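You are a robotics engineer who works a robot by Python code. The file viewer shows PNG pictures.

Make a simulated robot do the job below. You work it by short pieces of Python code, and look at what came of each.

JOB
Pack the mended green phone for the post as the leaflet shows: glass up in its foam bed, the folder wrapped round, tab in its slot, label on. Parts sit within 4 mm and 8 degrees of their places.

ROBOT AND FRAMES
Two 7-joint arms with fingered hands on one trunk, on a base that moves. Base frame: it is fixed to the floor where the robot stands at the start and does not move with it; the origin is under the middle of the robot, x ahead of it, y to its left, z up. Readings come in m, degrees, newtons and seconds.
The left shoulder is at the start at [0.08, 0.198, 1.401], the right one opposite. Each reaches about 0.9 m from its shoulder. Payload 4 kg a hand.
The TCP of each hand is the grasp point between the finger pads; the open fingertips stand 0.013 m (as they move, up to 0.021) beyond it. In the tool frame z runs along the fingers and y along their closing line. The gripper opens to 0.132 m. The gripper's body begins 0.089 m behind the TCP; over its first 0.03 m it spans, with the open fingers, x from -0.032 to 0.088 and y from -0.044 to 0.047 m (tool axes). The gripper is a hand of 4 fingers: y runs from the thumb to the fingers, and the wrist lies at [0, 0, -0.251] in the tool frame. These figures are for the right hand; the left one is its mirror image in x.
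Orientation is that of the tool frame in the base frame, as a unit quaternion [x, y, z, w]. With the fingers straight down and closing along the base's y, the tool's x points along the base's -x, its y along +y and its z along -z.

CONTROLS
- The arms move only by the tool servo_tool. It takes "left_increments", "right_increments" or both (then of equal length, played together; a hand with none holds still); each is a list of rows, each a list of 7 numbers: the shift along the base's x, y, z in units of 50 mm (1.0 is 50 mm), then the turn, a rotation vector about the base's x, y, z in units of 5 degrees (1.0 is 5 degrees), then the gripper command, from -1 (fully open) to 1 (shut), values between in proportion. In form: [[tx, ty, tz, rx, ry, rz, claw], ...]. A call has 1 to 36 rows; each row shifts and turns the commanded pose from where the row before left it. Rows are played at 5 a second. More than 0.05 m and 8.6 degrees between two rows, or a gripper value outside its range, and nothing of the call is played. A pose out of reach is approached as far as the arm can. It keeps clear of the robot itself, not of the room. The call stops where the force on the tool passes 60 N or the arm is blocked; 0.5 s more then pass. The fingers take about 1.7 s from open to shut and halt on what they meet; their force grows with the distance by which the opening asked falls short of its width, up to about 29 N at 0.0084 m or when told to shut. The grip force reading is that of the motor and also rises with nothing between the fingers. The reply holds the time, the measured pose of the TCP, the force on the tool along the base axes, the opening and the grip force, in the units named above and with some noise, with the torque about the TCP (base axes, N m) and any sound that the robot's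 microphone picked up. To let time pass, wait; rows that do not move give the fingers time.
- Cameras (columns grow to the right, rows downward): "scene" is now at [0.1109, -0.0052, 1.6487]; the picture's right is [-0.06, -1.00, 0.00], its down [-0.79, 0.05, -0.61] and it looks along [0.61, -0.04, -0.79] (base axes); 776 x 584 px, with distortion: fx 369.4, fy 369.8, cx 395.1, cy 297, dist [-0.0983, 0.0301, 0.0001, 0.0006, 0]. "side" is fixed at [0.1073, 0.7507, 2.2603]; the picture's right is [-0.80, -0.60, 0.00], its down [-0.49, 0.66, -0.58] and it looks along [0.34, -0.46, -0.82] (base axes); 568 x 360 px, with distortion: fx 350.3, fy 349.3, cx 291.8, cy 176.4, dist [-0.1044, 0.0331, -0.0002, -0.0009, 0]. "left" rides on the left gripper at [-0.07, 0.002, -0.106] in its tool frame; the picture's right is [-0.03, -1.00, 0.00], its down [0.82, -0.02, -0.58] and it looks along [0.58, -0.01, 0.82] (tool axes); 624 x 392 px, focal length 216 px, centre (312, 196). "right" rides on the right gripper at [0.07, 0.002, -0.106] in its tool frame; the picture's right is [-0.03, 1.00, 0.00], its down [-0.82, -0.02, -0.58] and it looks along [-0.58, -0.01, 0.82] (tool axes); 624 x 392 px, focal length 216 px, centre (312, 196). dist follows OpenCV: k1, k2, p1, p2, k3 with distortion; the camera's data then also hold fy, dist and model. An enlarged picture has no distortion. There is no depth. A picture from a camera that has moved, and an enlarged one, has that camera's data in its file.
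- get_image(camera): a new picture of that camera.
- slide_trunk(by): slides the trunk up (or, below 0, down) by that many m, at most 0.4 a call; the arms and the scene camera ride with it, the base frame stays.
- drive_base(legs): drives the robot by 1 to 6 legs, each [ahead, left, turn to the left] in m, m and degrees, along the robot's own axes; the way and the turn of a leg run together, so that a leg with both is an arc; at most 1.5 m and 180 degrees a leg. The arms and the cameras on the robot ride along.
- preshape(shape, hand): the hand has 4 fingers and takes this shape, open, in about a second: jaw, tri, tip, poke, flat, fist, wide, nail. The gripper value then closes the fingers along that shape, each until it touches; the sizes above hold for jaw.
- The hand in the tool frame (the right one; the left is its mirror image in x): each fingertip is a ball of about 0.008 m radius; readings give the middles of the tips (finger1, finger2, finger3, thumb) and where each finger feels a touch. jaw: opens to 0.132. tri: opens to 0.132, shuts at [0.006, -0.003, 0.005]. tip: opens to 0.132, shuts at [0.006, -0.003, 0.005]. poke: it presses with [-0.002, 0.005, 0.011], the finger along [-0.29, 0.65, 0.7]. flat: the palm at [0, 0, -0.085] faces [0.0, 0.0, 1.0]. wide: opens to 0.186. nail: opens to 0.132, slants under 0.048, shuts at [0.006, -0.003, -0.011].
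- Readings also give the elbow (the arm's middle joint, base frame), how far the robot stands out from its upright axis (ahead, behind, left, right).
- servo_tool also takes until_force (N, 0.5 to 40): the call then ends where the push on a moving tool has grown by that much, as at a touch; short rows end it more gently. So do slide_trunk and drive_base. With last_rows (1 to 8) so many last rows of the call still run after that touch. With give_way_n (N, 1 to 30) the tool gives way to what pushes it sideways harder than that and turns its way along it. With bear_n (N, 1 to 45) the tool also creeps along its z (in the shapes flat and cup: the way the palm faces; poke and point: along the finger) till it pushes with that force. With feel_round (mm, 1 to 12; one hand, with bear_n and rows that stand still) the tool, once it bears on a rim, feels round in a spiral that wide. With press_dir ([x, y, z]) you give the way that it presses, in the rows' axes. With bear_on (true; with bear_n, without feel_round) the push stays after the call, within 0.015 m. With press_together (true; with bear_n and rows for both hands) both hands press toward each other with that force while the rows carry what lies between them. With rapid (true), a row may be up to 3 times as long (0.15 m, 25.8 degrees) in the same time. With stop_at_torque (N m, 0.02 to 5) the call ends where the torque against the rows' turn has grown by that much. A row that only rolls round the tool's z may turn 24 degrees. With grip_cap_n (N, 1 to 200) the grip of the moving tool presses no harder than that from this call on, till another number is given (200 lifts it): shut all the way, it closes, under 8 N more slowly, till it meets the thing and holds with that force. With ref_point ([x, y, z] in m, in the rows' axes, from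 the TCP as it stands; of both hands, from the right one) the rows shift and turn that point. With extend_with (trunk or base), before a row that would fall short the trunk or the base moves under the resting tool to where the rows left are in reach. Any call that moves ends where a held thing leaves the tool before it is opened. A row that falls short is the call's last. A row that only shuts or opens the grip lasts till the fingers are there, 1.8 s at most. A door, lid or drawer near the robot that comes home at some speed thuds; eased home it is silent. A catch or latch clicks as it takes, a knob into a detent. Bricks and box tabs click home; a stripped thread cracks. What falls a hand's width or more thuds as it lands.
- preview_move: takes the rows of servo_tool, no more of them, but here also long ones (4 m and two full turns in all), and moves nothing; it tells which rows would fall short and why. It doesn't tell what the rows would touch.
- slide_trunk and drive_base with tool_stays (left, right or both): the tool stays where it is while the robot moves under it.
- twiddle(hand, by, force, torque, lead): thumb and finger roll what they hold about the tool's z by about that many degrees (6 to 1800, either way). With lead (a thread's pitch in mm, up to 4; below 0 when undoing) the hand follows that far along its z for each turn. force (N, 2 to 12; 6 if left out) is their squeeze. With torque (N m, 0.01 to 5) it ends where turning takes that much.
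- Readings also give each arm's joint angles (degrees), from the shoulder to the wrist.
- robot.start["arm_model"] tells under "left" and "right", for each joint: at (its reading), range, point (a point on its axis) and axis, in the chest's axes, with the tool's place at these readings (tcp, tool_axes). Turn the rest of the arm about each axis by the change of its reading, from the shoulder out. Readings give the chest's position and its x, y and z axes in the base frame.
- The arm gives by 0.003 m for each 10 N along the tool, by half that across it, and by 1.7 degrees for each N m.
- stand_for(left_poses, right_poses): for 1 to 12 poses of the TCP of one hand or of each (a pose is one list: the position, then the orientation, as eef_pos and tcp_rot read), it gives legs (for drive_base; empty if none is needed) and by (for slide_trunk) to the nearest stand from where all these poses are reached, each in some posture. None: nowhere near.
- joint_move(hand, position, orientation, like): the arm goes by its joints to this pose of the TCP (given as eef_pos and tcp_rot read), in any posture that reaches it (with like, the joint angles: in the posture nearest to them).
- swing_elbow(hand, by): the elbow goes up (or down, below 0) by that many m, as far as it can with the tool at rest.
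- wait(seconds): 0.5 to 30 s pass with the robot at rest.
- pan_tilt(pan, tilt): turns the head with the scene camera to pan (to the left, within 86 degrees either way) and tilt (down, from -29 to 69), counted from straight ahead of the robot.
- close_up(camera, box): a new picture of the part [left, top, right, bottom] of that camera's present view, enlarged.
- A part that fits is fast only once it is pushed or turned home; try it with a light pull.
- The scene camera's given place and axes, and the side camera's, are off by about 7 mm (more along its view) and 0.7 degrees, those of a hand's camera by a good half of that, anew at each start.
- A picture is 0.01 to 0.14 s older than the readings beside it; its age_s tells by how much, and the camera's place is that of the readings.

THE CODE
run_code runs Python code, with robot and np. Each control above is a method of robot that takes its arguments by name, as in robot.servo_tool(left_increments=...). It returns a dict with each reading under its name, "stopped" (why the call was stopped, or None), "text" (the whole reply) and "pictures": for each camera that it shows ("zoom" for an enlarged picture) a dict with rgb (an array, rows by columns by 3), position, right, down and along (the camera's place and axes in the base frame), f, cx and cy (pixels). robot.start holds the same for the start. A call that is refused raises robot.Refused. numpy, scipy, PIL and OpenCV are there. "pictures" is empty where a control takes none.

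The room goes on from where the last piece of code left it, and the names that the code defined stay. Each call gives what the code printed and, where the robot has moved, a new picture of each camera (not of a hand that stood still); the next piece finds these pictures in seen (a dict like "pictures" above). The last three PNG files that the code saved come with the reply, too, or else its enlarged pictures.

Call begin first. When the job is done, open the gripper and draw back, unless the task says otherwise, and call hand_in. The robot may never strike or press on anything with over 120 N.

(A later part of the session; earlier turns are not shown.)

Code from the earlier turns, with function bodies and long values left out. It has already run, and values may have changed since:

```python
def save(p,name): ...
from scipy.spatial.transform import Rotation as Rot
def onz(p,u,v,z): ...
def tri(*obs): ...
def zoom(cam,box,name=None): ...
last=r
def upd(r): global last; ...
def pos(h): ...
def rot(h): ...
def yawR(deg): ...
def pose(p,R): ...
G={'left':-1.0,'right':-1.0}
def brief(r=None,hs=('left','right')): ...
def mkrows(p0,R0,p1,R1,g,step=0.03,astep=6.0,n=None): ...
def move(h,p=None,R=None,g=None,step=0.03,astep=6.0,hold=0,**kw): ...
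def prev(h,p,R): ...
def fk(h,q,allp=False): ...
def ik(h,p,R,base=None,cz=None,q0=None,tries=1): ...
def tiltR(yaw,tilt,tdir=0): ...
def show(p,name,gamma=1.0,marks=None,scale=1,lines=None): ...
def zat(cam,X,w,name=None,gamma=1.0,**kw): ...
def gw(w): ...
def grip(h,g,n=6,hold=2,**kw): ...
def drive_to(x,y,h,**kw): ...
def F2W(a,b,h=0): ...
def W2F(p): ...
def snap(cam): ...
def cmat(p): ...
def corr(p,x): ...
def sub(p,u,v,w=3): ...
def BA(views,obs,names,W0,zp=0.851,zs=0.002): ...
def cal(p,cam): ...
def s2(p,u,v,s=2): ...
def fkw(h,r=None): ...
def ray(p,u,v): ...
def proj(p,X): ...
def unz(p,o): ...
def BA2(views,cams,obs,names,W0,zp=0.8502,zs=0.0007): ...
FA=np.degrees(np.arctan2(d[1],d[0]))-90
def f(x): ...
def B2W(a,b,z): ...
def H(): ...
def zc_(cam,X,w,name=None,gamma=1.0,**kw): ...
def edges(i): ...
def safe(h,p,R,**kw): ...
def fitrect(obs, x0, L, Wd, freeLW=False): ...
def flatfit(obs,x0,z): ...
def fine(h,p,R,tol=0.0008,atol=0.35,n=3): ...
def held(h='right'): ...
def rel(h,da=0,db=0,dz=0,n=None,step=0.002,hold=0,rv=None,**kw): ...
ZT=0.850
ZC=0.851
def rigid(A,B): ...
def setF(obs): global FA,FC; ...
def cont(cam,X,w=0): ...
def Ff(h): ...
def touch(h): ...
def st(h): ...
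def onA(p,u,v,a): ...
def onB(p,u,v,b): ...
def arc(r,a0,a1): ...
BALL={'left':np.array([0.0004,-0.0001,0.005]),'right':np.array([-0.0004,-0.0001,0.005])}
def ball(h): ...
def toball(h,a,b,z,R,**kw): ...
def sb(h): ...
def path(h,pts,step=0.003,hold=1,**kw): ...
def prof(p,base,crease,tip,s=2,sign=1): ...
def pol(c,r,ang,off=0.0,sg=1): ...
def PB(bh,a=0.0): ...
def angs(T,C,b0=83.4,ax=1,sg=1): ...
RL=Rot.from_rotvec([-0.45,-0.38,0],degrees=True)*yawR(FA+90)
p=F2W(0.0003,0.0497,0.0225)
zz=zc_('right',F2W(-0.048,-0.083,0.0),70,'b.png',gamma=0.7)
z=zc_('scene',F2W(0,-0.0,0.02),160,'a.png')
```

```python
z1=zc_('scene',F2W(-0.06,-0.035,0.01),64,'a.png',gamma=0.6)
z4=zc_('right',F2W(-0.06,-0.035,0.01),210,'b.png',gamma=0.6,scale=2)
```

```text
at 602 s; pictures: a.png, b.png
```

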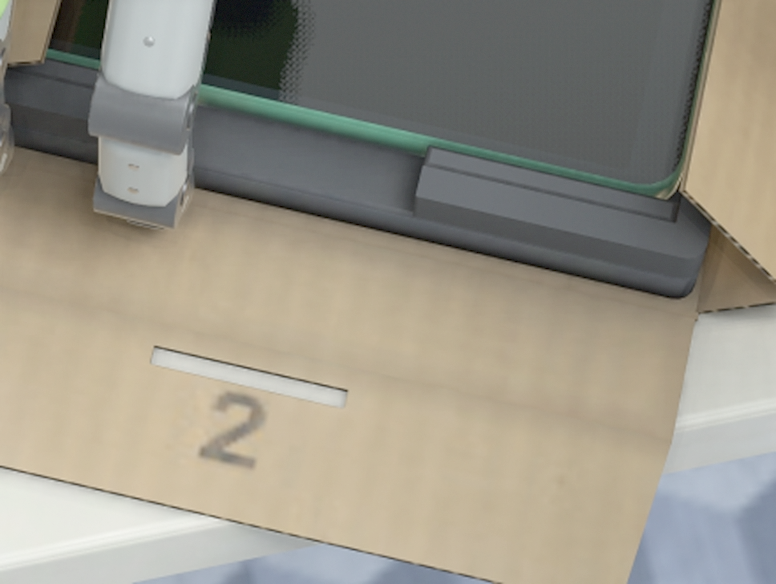

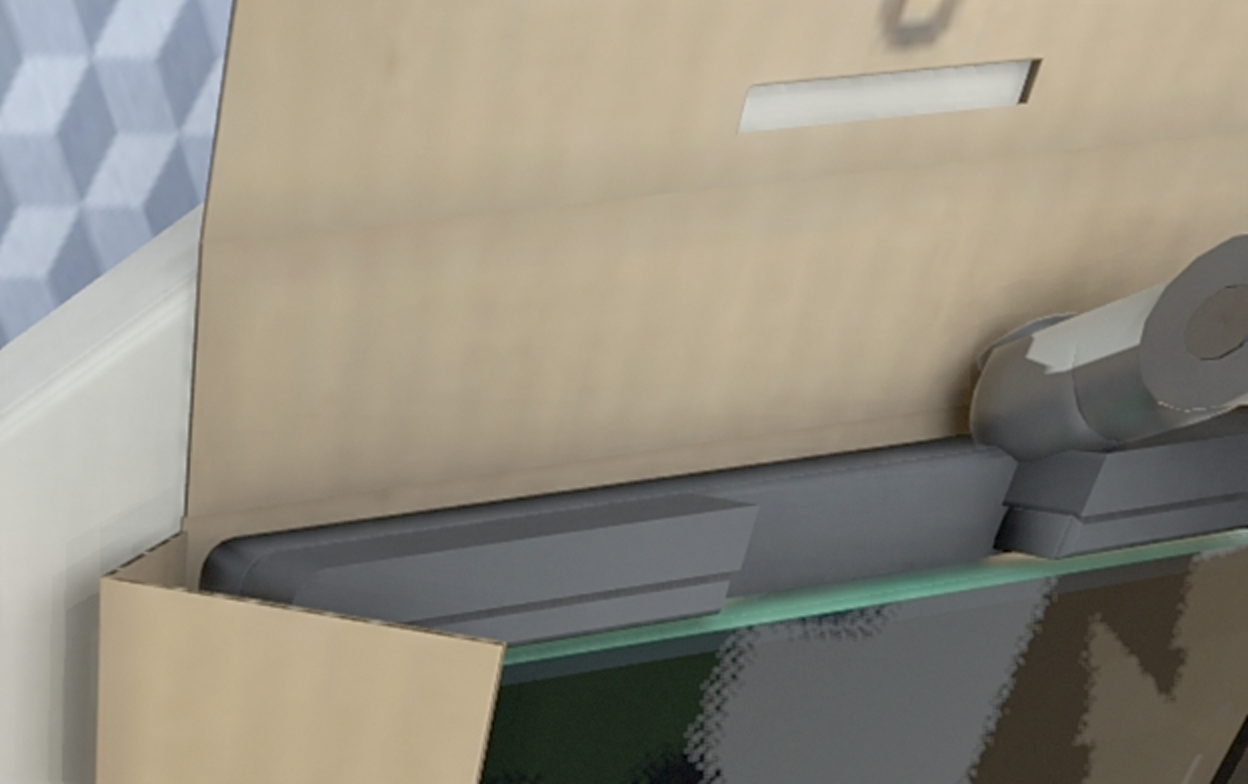

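```python
def T2(o1,o2):
    X,e=tri(o1,o2); return (W2F(X)*1000).round(1),e
print('notch R top',T2((z1,416,196),(z4,*(np.array([756,505])/2))))
print('slot TR',T2((z1,349,390),(z4,*(np.array([737,133])/2))))
print('slot TL',T2((z1,154,346),(z4,*(np.array([1027,103])/2))))
print('FR',T2((z1,697,318),(z4,*(np.array([186,517])/2))))
print('notch L top', (W2F(onz(z4,1106/2,451/2,ZT+0.023))*1000).round(1),'R', (W2F(onz(z4,756/2,505/2,ZT+0.023))*1000).round(1))
for u,v in [(737,133),(1027,103),(186,517),(200,243)]: print((W2F(onz(z4,u/2,v/2,ZC))*1000).round(1))
for u,v in [(230,538),(600,484),(970,436)]: print('bed edge',(W2F(onz(z4,u/2,v/2,ZT+0.006))*1000).round(1))
for u,v in [(300,502),(600,461),(930,412)]: print('crease',(W2F(onz(z4,u/2,v/2,ZC))*1000).round(1))
```

```text
notch R top (array([-46.4, -24.3,  21.9]), [0.0002, 0.0002])
slot TR (array([-80.3, -19.2,   0.5]), [0.0002, 0.0002])
slot TL (array([-80.2,  20. ,   0.4]), [0.0002, 0.0002])
FR (array([-49.4, -82.8,   0.1]), [0.0003, 0.0003])
notch L top [-46.8  22.4  23. ] R [-46.9 -25.5  23. ]
[-80.4 -19.8   1. ]
[-80.4  19.1   1. ]
[-49.9 -83.4   1. ]
[-75.9 -83.6   1. ]
bed edge [-48.  -80.3   6. ]
bed edge [-47.8 -31.8   6. ]
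bed edge [-46.9  22.4   6. ]
crease [-49.7 -68.9   1. ]
crease [-49.3 -28.2   1. ]
crease [-49.4  20.6   1. ]
at 602 s; pictures: none, as the robot has not moved
```

```python
r=rel('left',0,0,0.005,step=0.0015,hold=1); st('left')
r=grip('left',gw(0.116),n=5,hold=2); st('left')
RL=yawR(FA+90); p=F2W(0.0,0.044,0.020)
move('left',p,RL,step=0.002,astep=0.5,hold=1); st('left')
r=rel('left',0,0,-0.009,step=0.001,until_force=4); st('left')
r=upd(robot.servo_tool(left_increments=[[0]*6+[G['left']]]*8,bear_n=12,bear_on=True)); st('left')
RPR=tiltR(FA,15,FA+90)
toball('right',0.002,-0.128,0.040,RPR); toball('right',0.002,-0.122,0.0135,RPR,step=0.005,hold=1,until_force=4); sb('right')
z=zc_('scene',F2W(0,-0.02,0.02),160,'a.png')
z2=zc_('right',F2W(-0.044,-0.08,0.03),200,'b.png')
```

```text
left [ 1.4 45.4 18.2] F [ 1.5 -0.   0.4] w 0.09 ['left_touch: [[-0.0182, 0.0484, 0.0063], [0.0183, 0.0476, 0.0053], [0.0189, -0.0487, 0.0054], [-0.0175, -0.0478, 0.0055]]']  []
left [ 1.2 45.5 16.6] F [ 0.2  0.  -0.4] w 0.1159 []  []
left [ 0.6 43.3 21. ] F [-0.2  0.1 -0.3] w 0.1159 []  []
left [-0.2 42.6 14.1] F [-0.2 -0.8  3.9] w 0.116 ['left_touch: [[-0.0173, 0.0713, 0.0132], -, [0.0181, -0.0711, 0.0127], -]']  []
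left [ 0.2 43.9 13.7] F [-1.8  2.1 12.1] w 0.1147 ['left_touch: [[-0.0175, 0.0718, 0.0116], [0.0197, 0.0705, 0.0116], [0.0183, -0.0716, 0.0117], [-0.0189, -0.0708, 0.012]]']  []
right ball [   1.2 -123.3   14.4] F [-0.5  0.2  0.8] []  []
at 614 s; pictures: scene, right, left, side, a.png, b.png
```

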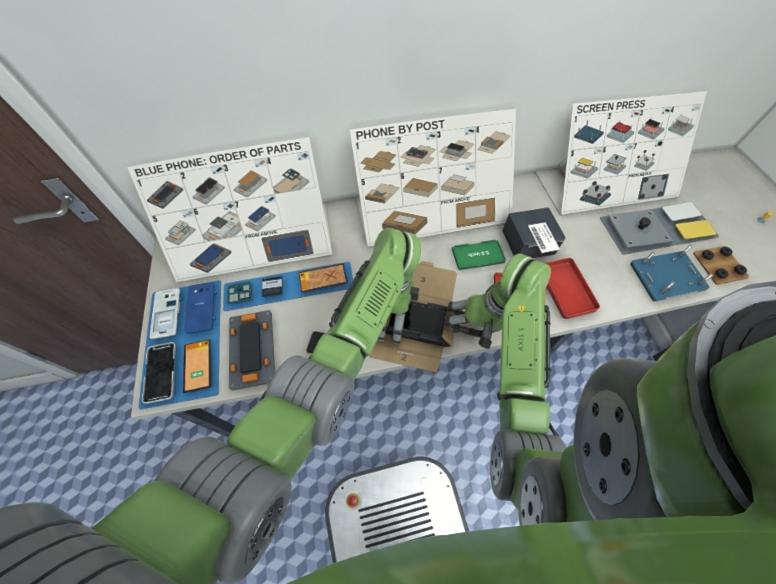

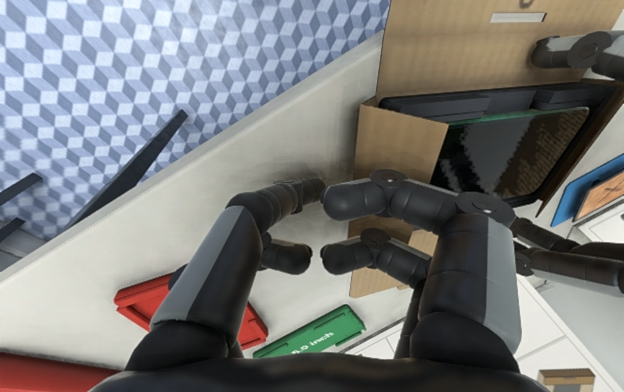

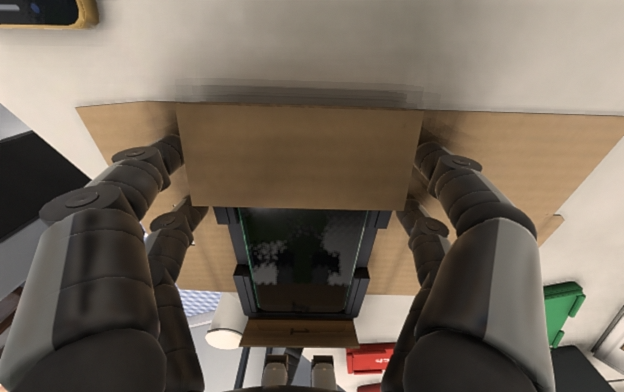

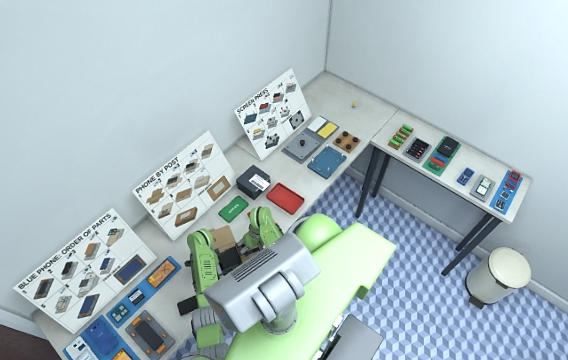

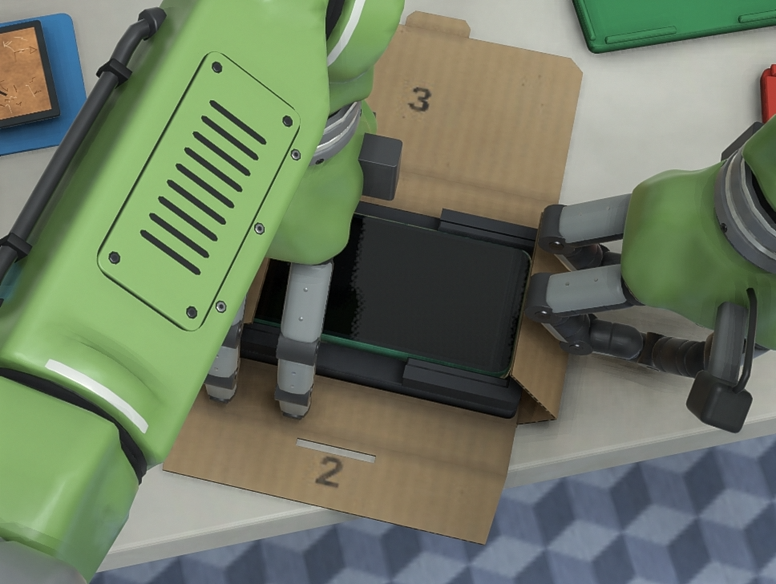

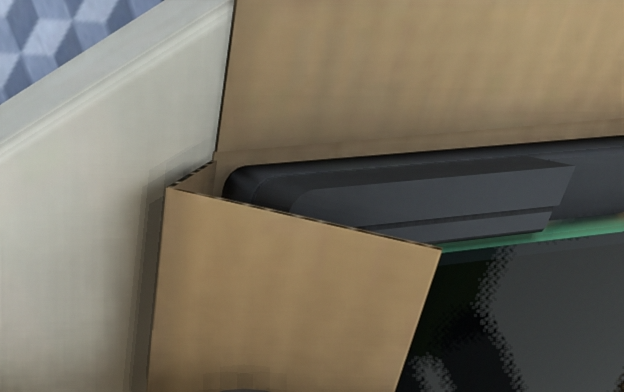

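```python
r=path('right',[(0.001,-0.112,0.0128),(0.001,-0.106,0.016),(0.001,-0.100,0.020),(0.001,-0.094,0.021)],step=0.002,until_force=5); sb('right'); st('left')
z=zc_('scene',F2W(-0.03,-0.06,0.02),90,'a.png',gamma=0.7)
z2=zc_('right',F2W(-0.044,-0.07,0.03),200,'b.png',gamma=0.7)
z3=zc_('left',F2W(0,-0.09,0.03),200,'c.png',gamma=0.7)
```

```text
right ball [  2.  -94.2  19.2] F [-0.5 -0.8 -0.7] ['right_touch: [-, -, -, [-0.0002, 0.0072, 0.0049]]']  []
left [ 2.6 43.3 15.3] F [ 1.5 -0.5 12.5] w 0.1169 ['left_touch: [[-0.0174, 0.0703, 0.0125], [0.019, 0.0706, 0.0129], [0.0199, -0.0688, 0.0125], [-0.0179, -0.0716, 0.0134]]']  []
at 618 s; pictures: scene, right, side, a.png, b.png, c.png
```

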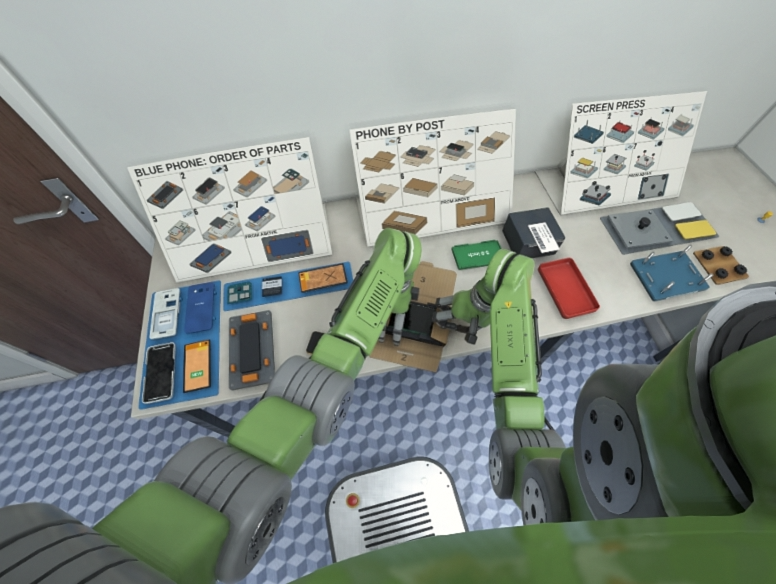

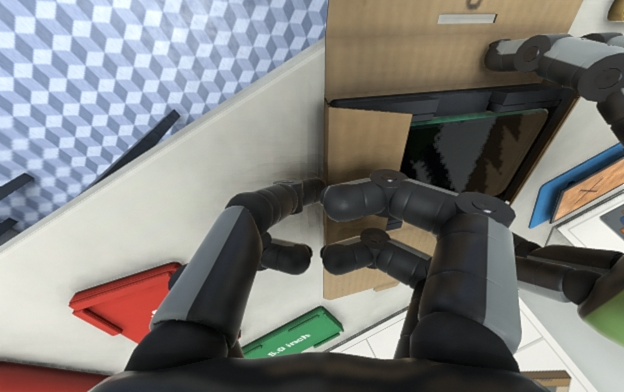

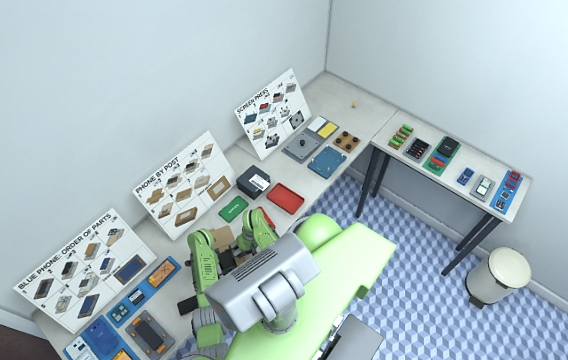

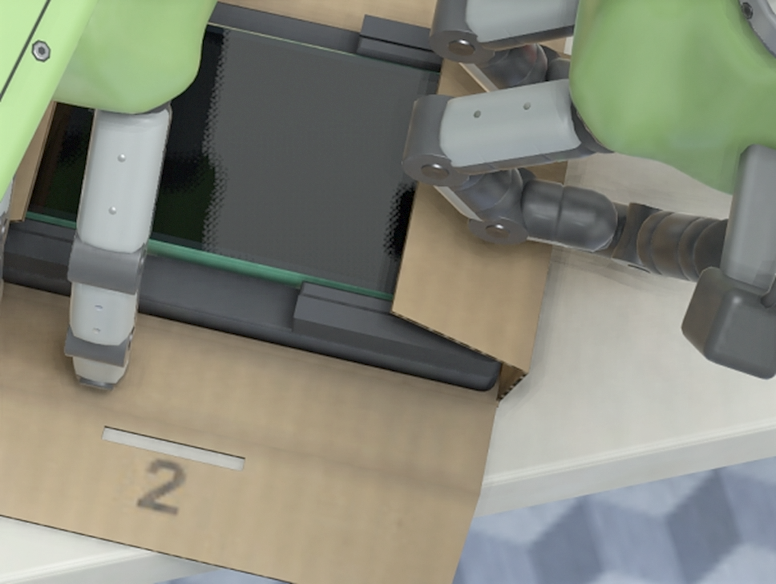

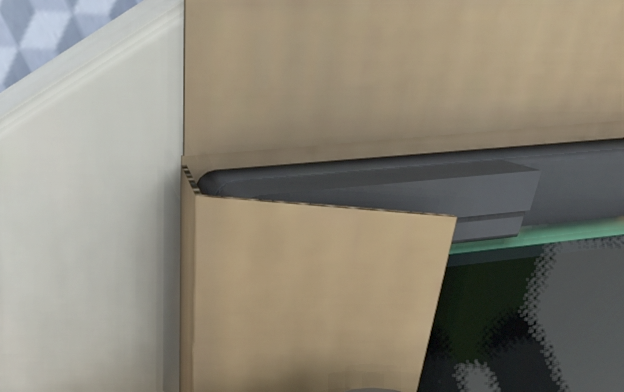

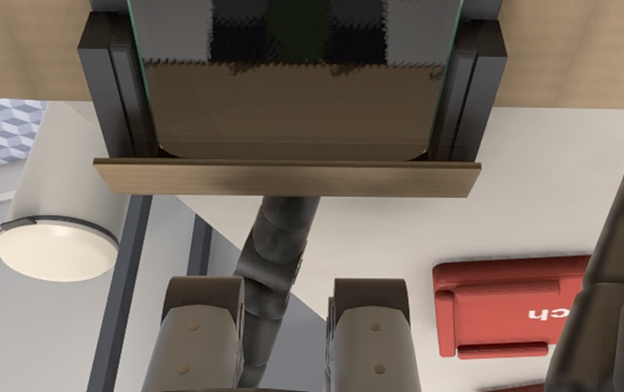

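```python
r=path('right',[(0.001,-0.090,0.022),(0.001,-0.0855,0.0225)],step=0.001,until_force=5,hold=3); sb('right'); st('left')
z=zc_('scene',F2W(-0.03,-0.06,0.02),90,'a.png',gamma=0.7)
z2=zc_('right',F2W(-0.054,-0.05,0.02),220,'b.png',gamma=0.7,scale=2)
z3=zc_('left',F2W(0,-0.09,0.03),200,'c.png',gamma=0.7)
```

```text
right ball [ -0.1 -85.8  24.1] F [-0.1 -3.6 -0.7] ['right_touch: [-, -, -, [0.0004, 0.0049, 0.0081]]']  []
left [ 2.8 43.4 15.1] F [ 2.6  1.1 11.5] w 0.1155 ['left_touch: [[-0.0181, 0.0704, 0.0127], [0.0194, 0.0702, 0.0129], [0.0185, -0.0707, 0.0129], -]']  []
at 621 s; pictures: scene, right, side, a.png, b.png, c.png
```

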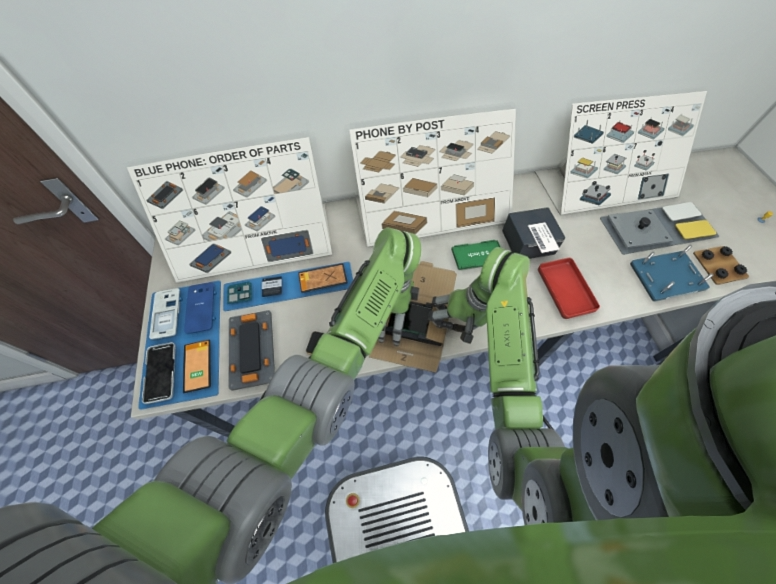

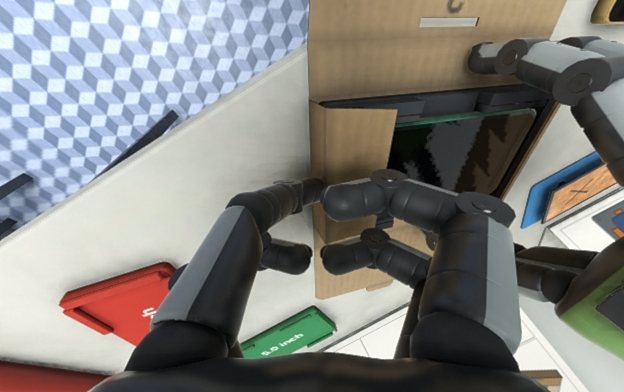

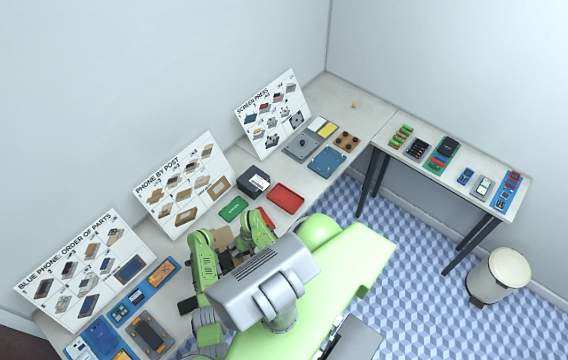

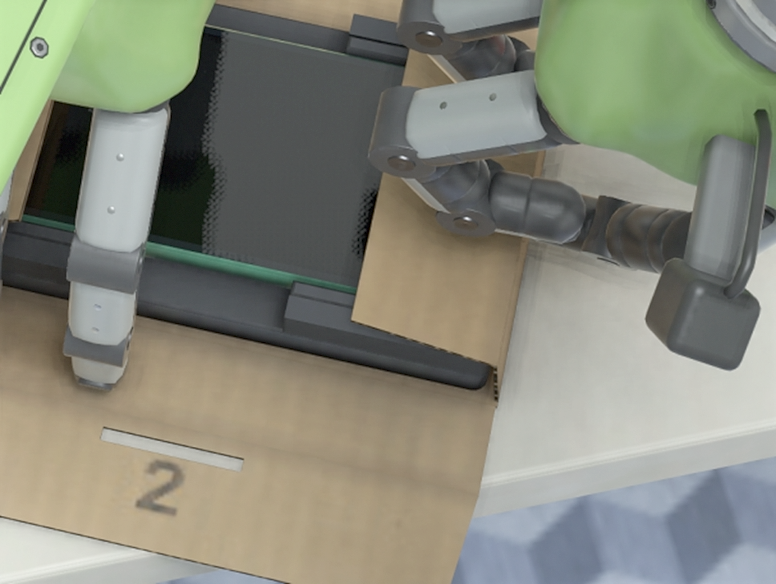

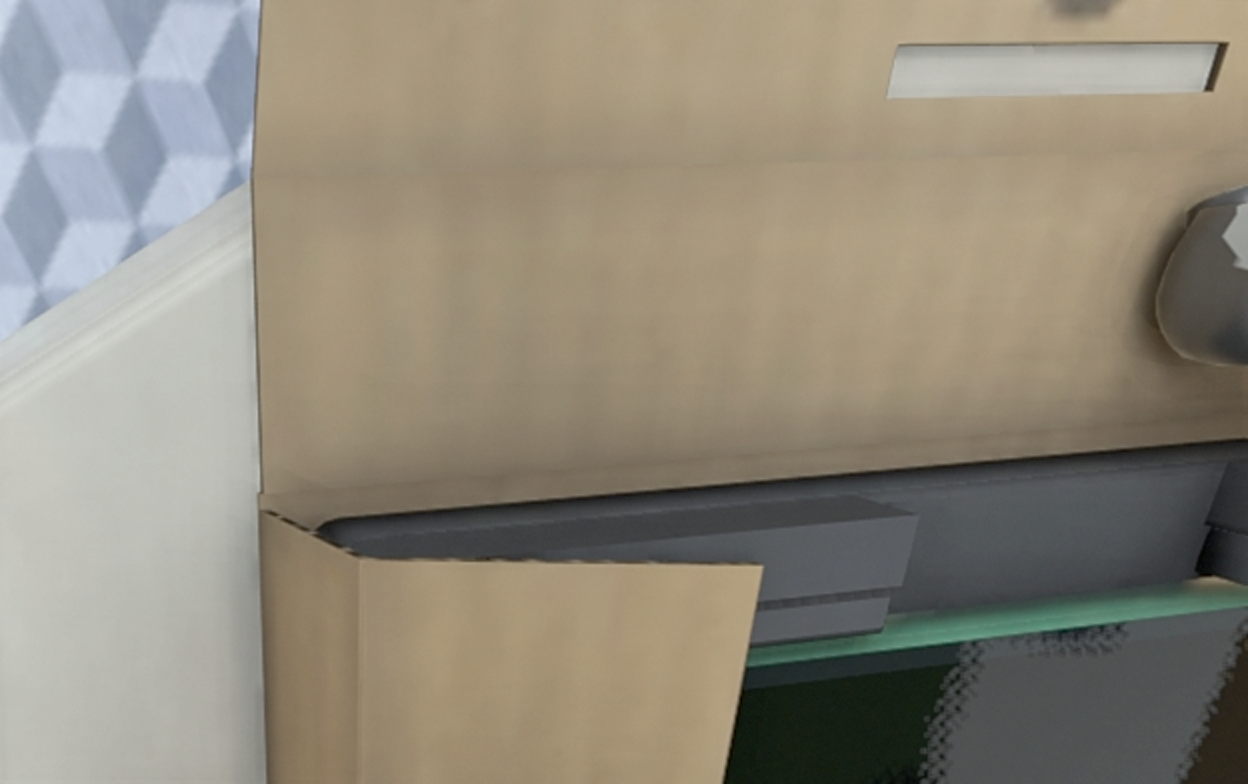

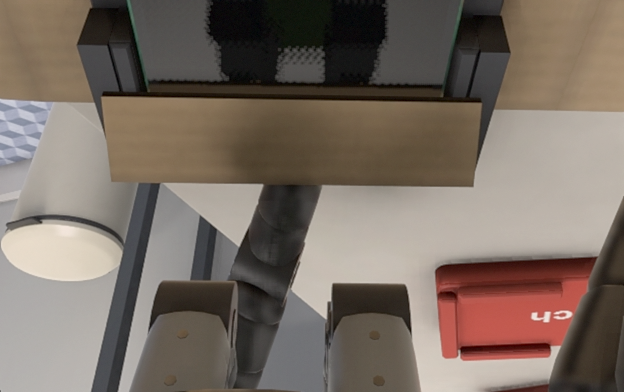

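```python
n=W2F(onz(z2,917/2,514/2,ZT+0.023))*1000; s1=W2F(onz(z2,887/2,98/2,ZC))*1000; s2_=W2F(onz(z2,1214/2,91/2,ZC))*1000
print(n,s1,s2_,'bed offset b',n[1]+23.95-(s1[1]+s2_[1])/2)
T,e=tri((z2,762/2,566/2),(z3,103,96)); C,e2=tri((z2,360/2,558/2),(z3,112,181)); angs(W2F(T)*1000,W2F(C)*1000,sg=-1)
r=rel('right',0,0.001,0,step=0.0005,hold=10); sb('right')
r=path('right',[(0.001,-0.098,0.024),(0.001,-0.112,0.030)],step=0.003,hold=4); sb('right')
z=zc_('scene',F2W(-0.03,-0.06,0.02),90,'a.png',gamma=0.7)
z2=zc_('right',F2W(-0.054,-0.05,0.02),240,'b.png',gamma=0.7,scale=2)
z3=zc_('left',F2W(0,-0.09,0.03),200,'c.png',gamma=0.7)
```

```text
[-46.6838 -20.277   23.    ] [-80.3575 -17.1339   1.    ] [-80.4261  22.1163   1.    ] bed offset b 1.1817871241733933
tip [-43.5 -38.7  25.5] crease [-47.8 -79.   25.4] wall 100 flap 180 bend 80
right ball [ -0.1 -85.8  24.1] F [-0.3 -5.6 -2.3] ['right_touch: [-, -, -, [0.0009, 0.0058, 0.0075]]']  []
right ball [   2.1 -111.3   29.3] F [-0.1  0.5  0.3] []  []
at 627 s; pictures: scene, right, side, a.png, b.png, c.png
```

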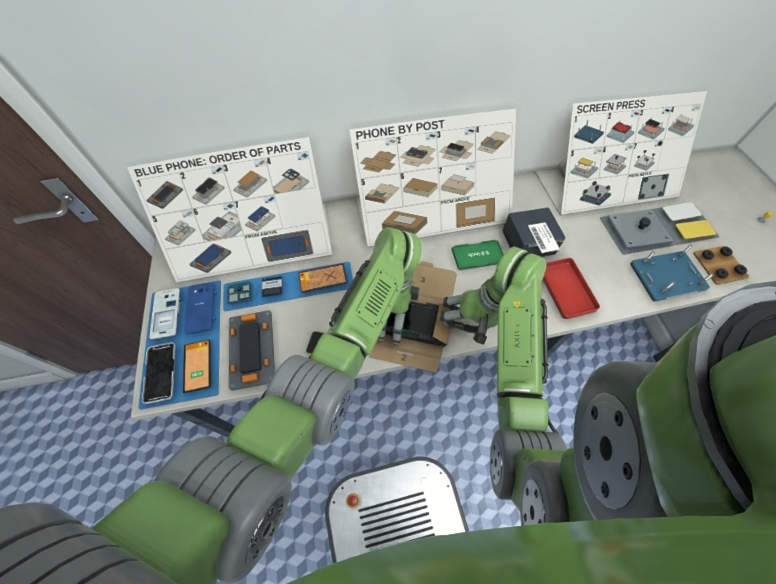

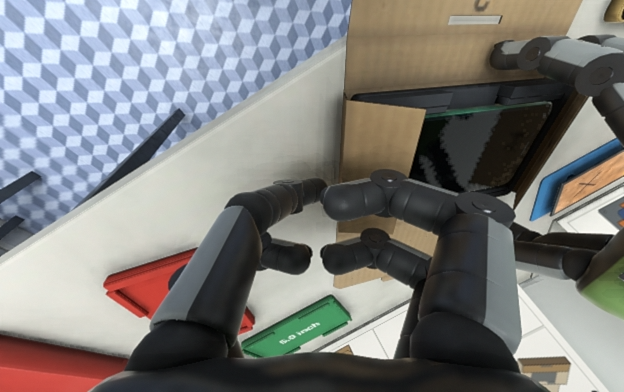

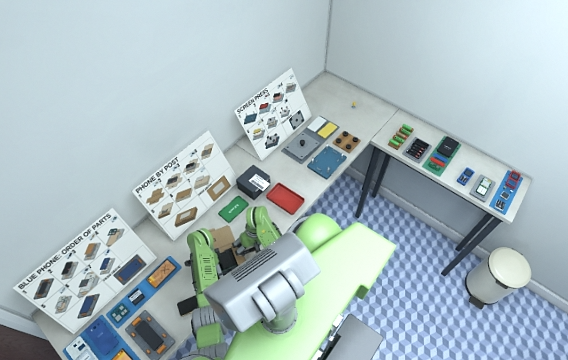

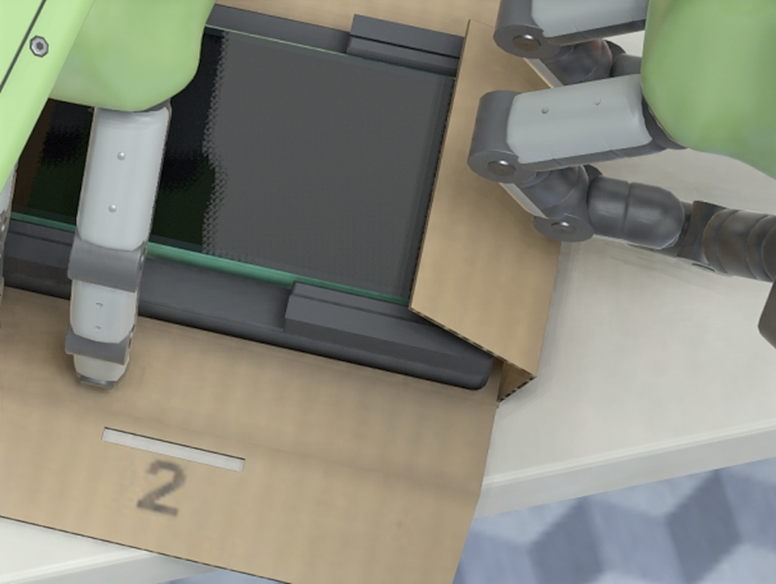

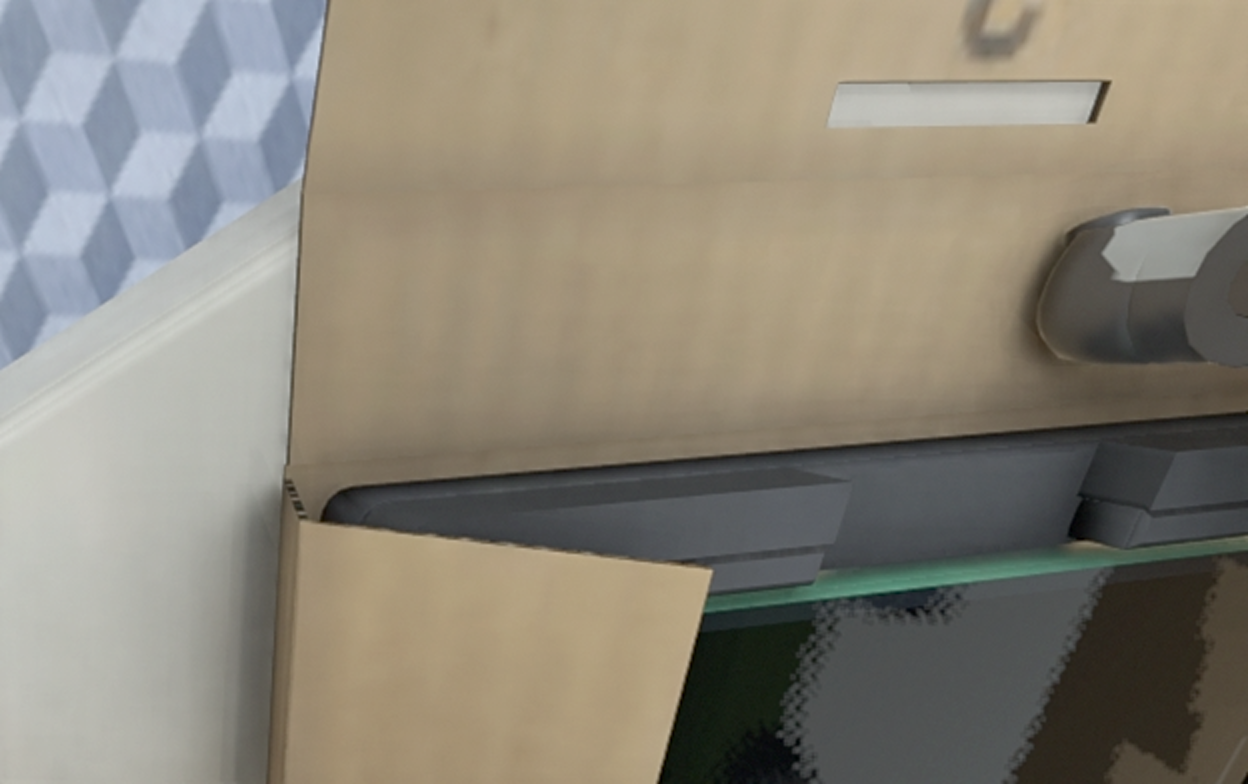

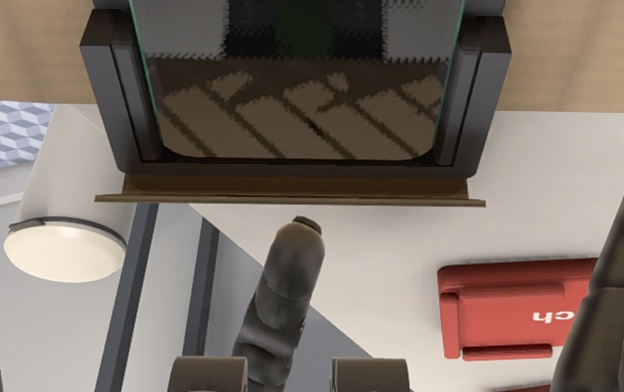

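```python
T,e=tri((z2,712/2,570/2),(z3,95,198)); C,e2=tri((z2,302/2,520/2),(z3,122,196)); print(e,e2); angs(W2F(T)*1000,W2F(C)*1000,sg=-1)
st('left')
pl=cal(snap('left'),'left'); show(pl,'c.png',scale=2,gamma=0.8)
z4=zc_('right',F2W(-0.0,0.07,0.03),160,'b.png',gamma=0.6,scale=2)
```

```text
[0.0004, 0.0004] [0.0005, 0.0005]
tip [-44.1 -53.5  40.8] crease [-48.3 -90.4  23.6] wall 73 flap 155 bend 82
left [ 3.  43.4 15.4] F [ 0.6 -0.6 11.9] w 0.115 ['left_touch: [[-0.0191, 0.0707, 0.0128], [0.018, 0.0696, 0.0132], [0.0178, -0.0708, 0.0134], -]']  []
at 627 s; pictures: c.png, b.png
```

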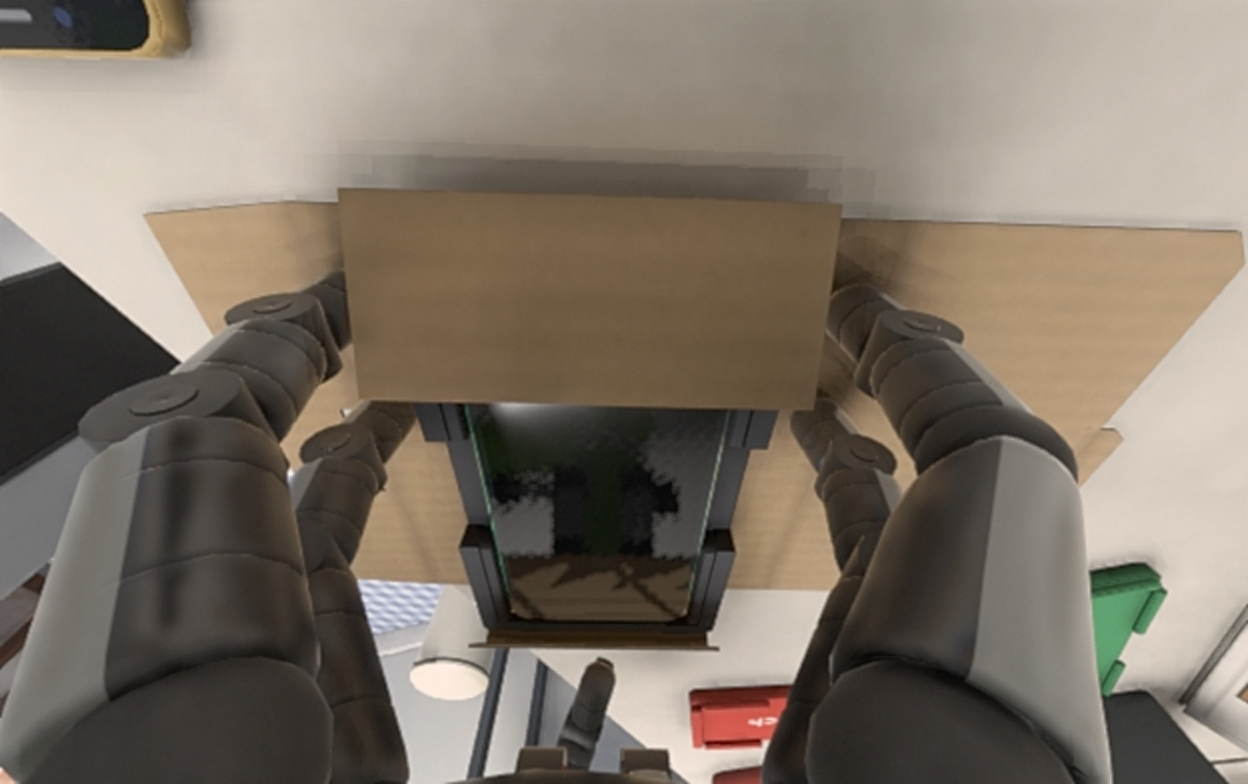

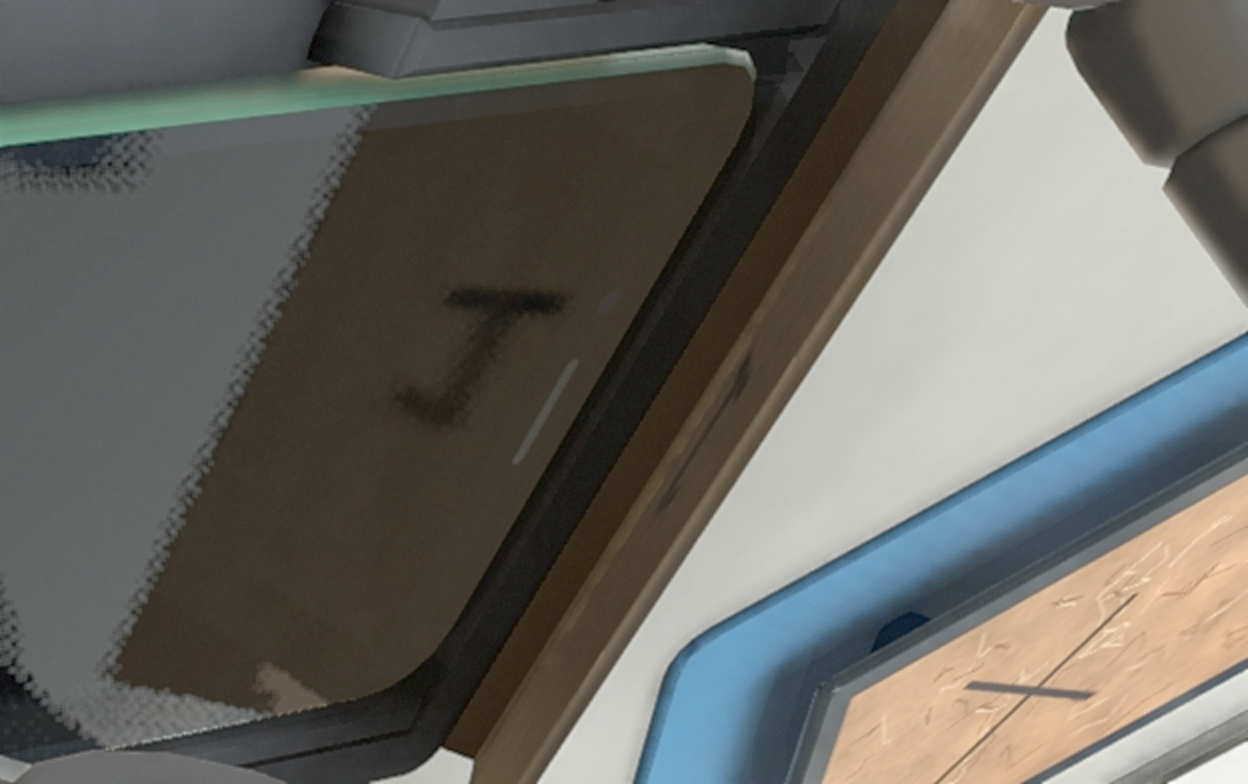

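```python
r=rel('left',0,0,0.012,step=0.003); r=rel('left',0,0,0.09,step=0.015,hold=1); st('left')
r=rel('right',0,-0.02,0.08,step=0.015,hold=1); sb('right')
print(BALL)
print([ (j['range']) for j in robot.start['arm_model']['right']['joints']] if 'joints' in robot.start['arm_model']['right'] else robot.start['arm_model']['right'])
print({k:v for k,v in last.items() if 'joint' in k})
z=zc_('scene',F2W(0,0.0,0.02),170,'a.png')
```

```text
left [ -1.1  43.7 109.3] F [ 0.6 -0.8  0.1] w 0.1155 []  []
right ball [   1.3 -131.4  109.6] F [-0.3  0.5  0.8] []  []
{'left': array([-0.0002,  0.0001,  0.0047]), 'right': array([-0.0001, -0.0003,  0.005 ])}
{'at': [-6.73, -56.82, 92.12, 82.62, 106.32, 163.34, 23.05], 'range': [[-107.0, 107.0], [-66.0, 124.0], [-26.0, 95.0], [2.0, 147.0], [-164.0, 164.0], [-164.0, 164.0], [-172.0, 172.0]], 'point': [[0.0788, -0.1975, 0.1003], [0.0789, -0.1975, 0.0002], [-0.0606, -0.214, -0.0918], [0.0651, -0.1991, -0.2079], [0.1675, -0.187, -0.194], [0.3495, -0.1655, -0.0967], [0.3495, -0.1656, -0.1667]], 'axis': [[0.0008, 0.0, -1.0], [0.1173, -0.9931, 0.0001], [0.1173, -0.9931, 0.0001], [0.1173, -0.9931, 0.0001], [0.8772, 0.1036, 0.4689], [0.7972, 0.339, -0.4996], [0.0008, -0.0001, -1.0]], 'slides': [False, False, False, False, False, False, False], 'tcp': [0.3497, -0.1656, -0.3481], 'tool_axes': [[-1.0, 0.0, -0.0008], [0.0, 1.0, -0.0001], [0.0008, -0.0001, -1.0]]}
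{'left_joint angles': [-36.9, 19.3, 31.4, 51.7, 134.1, 128.2, -36.8], 'right_joint angles': [23.3, -18.5, 36.5, 97.1, 136.3, 148.0, 41.0], "right joints allow a turn about the tool's z of": [140.0, -220.0]}
at 632 s; pictures: scene, right, left, side, a.png
```

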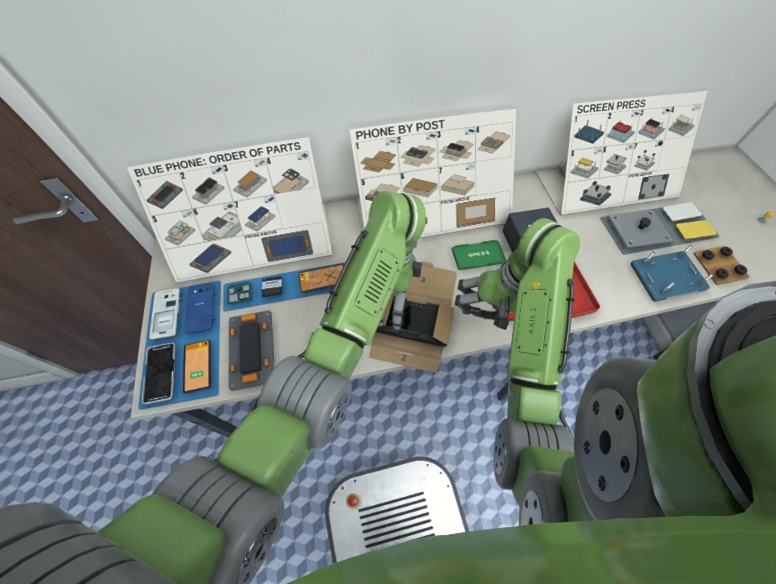

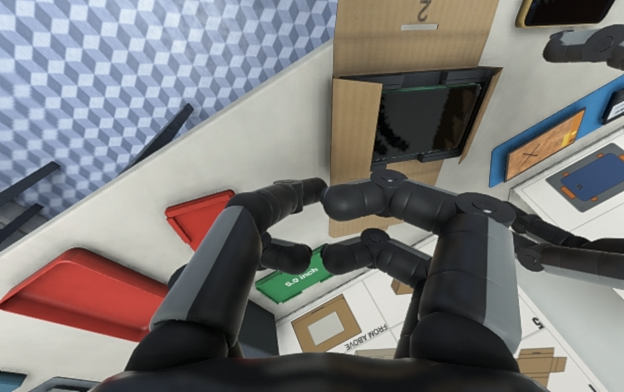

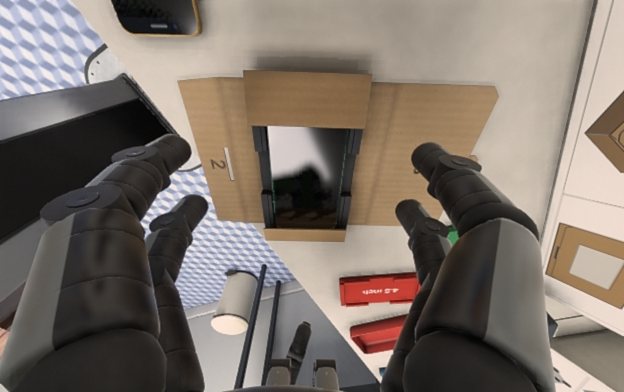

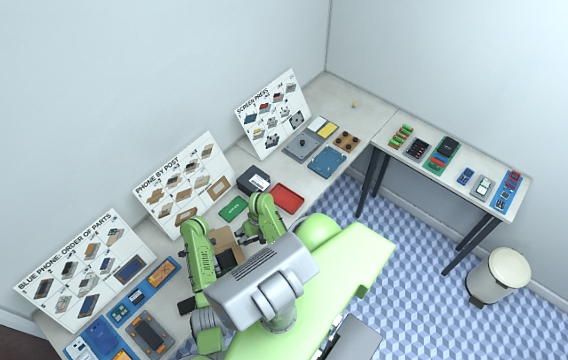

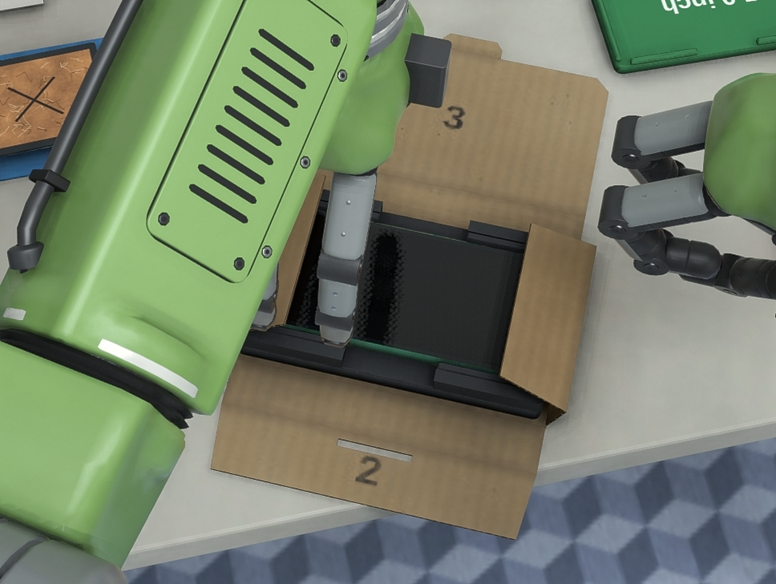

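```python
setF([('F2R',(z,516,539)),('F2L',(z,211,469)),('slotTL',(z,338,438)),('slotTR',(z,412,455)),('lidR',(z,598,79)),('lidR2',(z,608,92))])
print(last['robot x, y, heading'],last['chest position'],{k:v for k,v in last.items() if 'stand' in k or 'elbow' in k})
RH=yawR(FA+180)
q0=np.array(last['right_joint angles']); q0[6]-=180
e,q,pts=ik('right',F2W(0.022,0,0.04),RH,q0=q0); print('right',e,q,pts.round(2).tolist())
for tilt in (30,45):
    RL=tiltR(FA-90,tilt,FA)
    print(tilt,RL.apply([0,0,1]),RL.apply([0,1,0]))
    q0=np.array(last['left_joint angles']); q0[6]+=180
    for P in [(-.122,-.065,-.012),(-.1,-.065,.025),(-.06,0,.065),(-.025,0,.04)]:
        e,q,pts=ik('left',F2W(*P),RL,q0=q0); q0=q; print(P,e,q,pts[3:].round(2).tolist())
```

```text
folder [0.6597 0.4899 0.851 ] -28.03 res 0.7
[0.187, 0.6423, -0.0] [0.1902, 0.6395, 1.419] {'left_elbow': [0.4333, 0.7134, 1.1825], 'right_elbow': [0.2976, 0.4318, 1.1118], 'stands out': [0.574, 0.275, 0.291, 0.383]}
right 0.0 [  -5.    2.   22.   78.  134.  128. -103.] [[0.27, 0.44, 1.52], [0.27, 0.44, 1.42], [0.27, 0.45, 1.25], [0.37, 0.45, 1.11], [0.48, 0.46, 1.1], [0.68, 0.48, 1.14], [0.68, 0.48, 1.07]]
30 [ 0.4414 -0.2349 -0.866 ] [ 0.7645 -0.4069  0.5   ]
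(-0.122, -0.065, -0.012) 0.258 [-55.   5. -12. 102. 151.  87. 171.] [[0.28, 0.81, 1.08], [0.34, 0.73, 1.05], [0.46, 0.56, 1.07], [0.48, 0.54, 1.01]]
(-0.1, -0.065, 0.025) 0.1964 [-56.   9. -12. 105. 144.  95. 171.] [[0.29, 0.8, 1.08], [0.35, 0.71, 1.07], [0.47, 0.54, 1.11], [0.49, 0.53, 1.04]]
(-0.06, 0, 0.065) 0.0174 [-48.   8. -12. 110. 142.  94. 171.] [[0.3, 0.8, 1.08], [0.37, 0.73, 1.08], [0.5, 0.58, 1.13], [0.53, 0.56, 1.07]]
(-0.025, 0, 0.04) 0.0421 [-46.  13. -12. 100. 147.  87. 171.] [[0.32, 0.78, 1.09], [0.39, 0.71, 1.07], [0.53, 0.56, 1.11], [0.56, 0.55, 1.05]]
45 [ 0.6242 -0.3322 -0.7071] [ 0.6242 -0.3322  0.7071]
(-0.122, -0.065, -0.012) 0.3811 [-53.  -3. -12. 105. 163.  63. 171.] [[0.25, 0.86, 1.08], [0.31, 0.78, 1.04], [0.44, 0.61, 1.04], [0.46, 0.58, 0.99]]
(-0.1, -0.065, 0.025) 0.3388 [-53.  -1. -12. 109. 159.  70. 171.] [[0.26, 0.84, 1.08], [0.32, 0.76, 1.05], [0.45, 0.6, 1.08], [0.48, 0.57, 1.02]]
(-0.06, 0, 0.065) 0.1661 [-46.   0. -12. 114. 154.  73. 171.] [[0.27, 0.84, 1.08], [0.34, 0.77, 1.06], [0.48, 0.62, 1.11], [0.52, 0.59, 1.05]]
(-0.025, 0, 0.04) 0.1705 [-44.   5. -12. 104. 158.  65. 171.] [[0.29, 0.82, 1.08], [0.36, 0.75, 1.06], [0.51, 0.61, 1.08], [0.55, 0.58, 1.03]]
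at 632 s; pictures: none, as the robot has not moved
```

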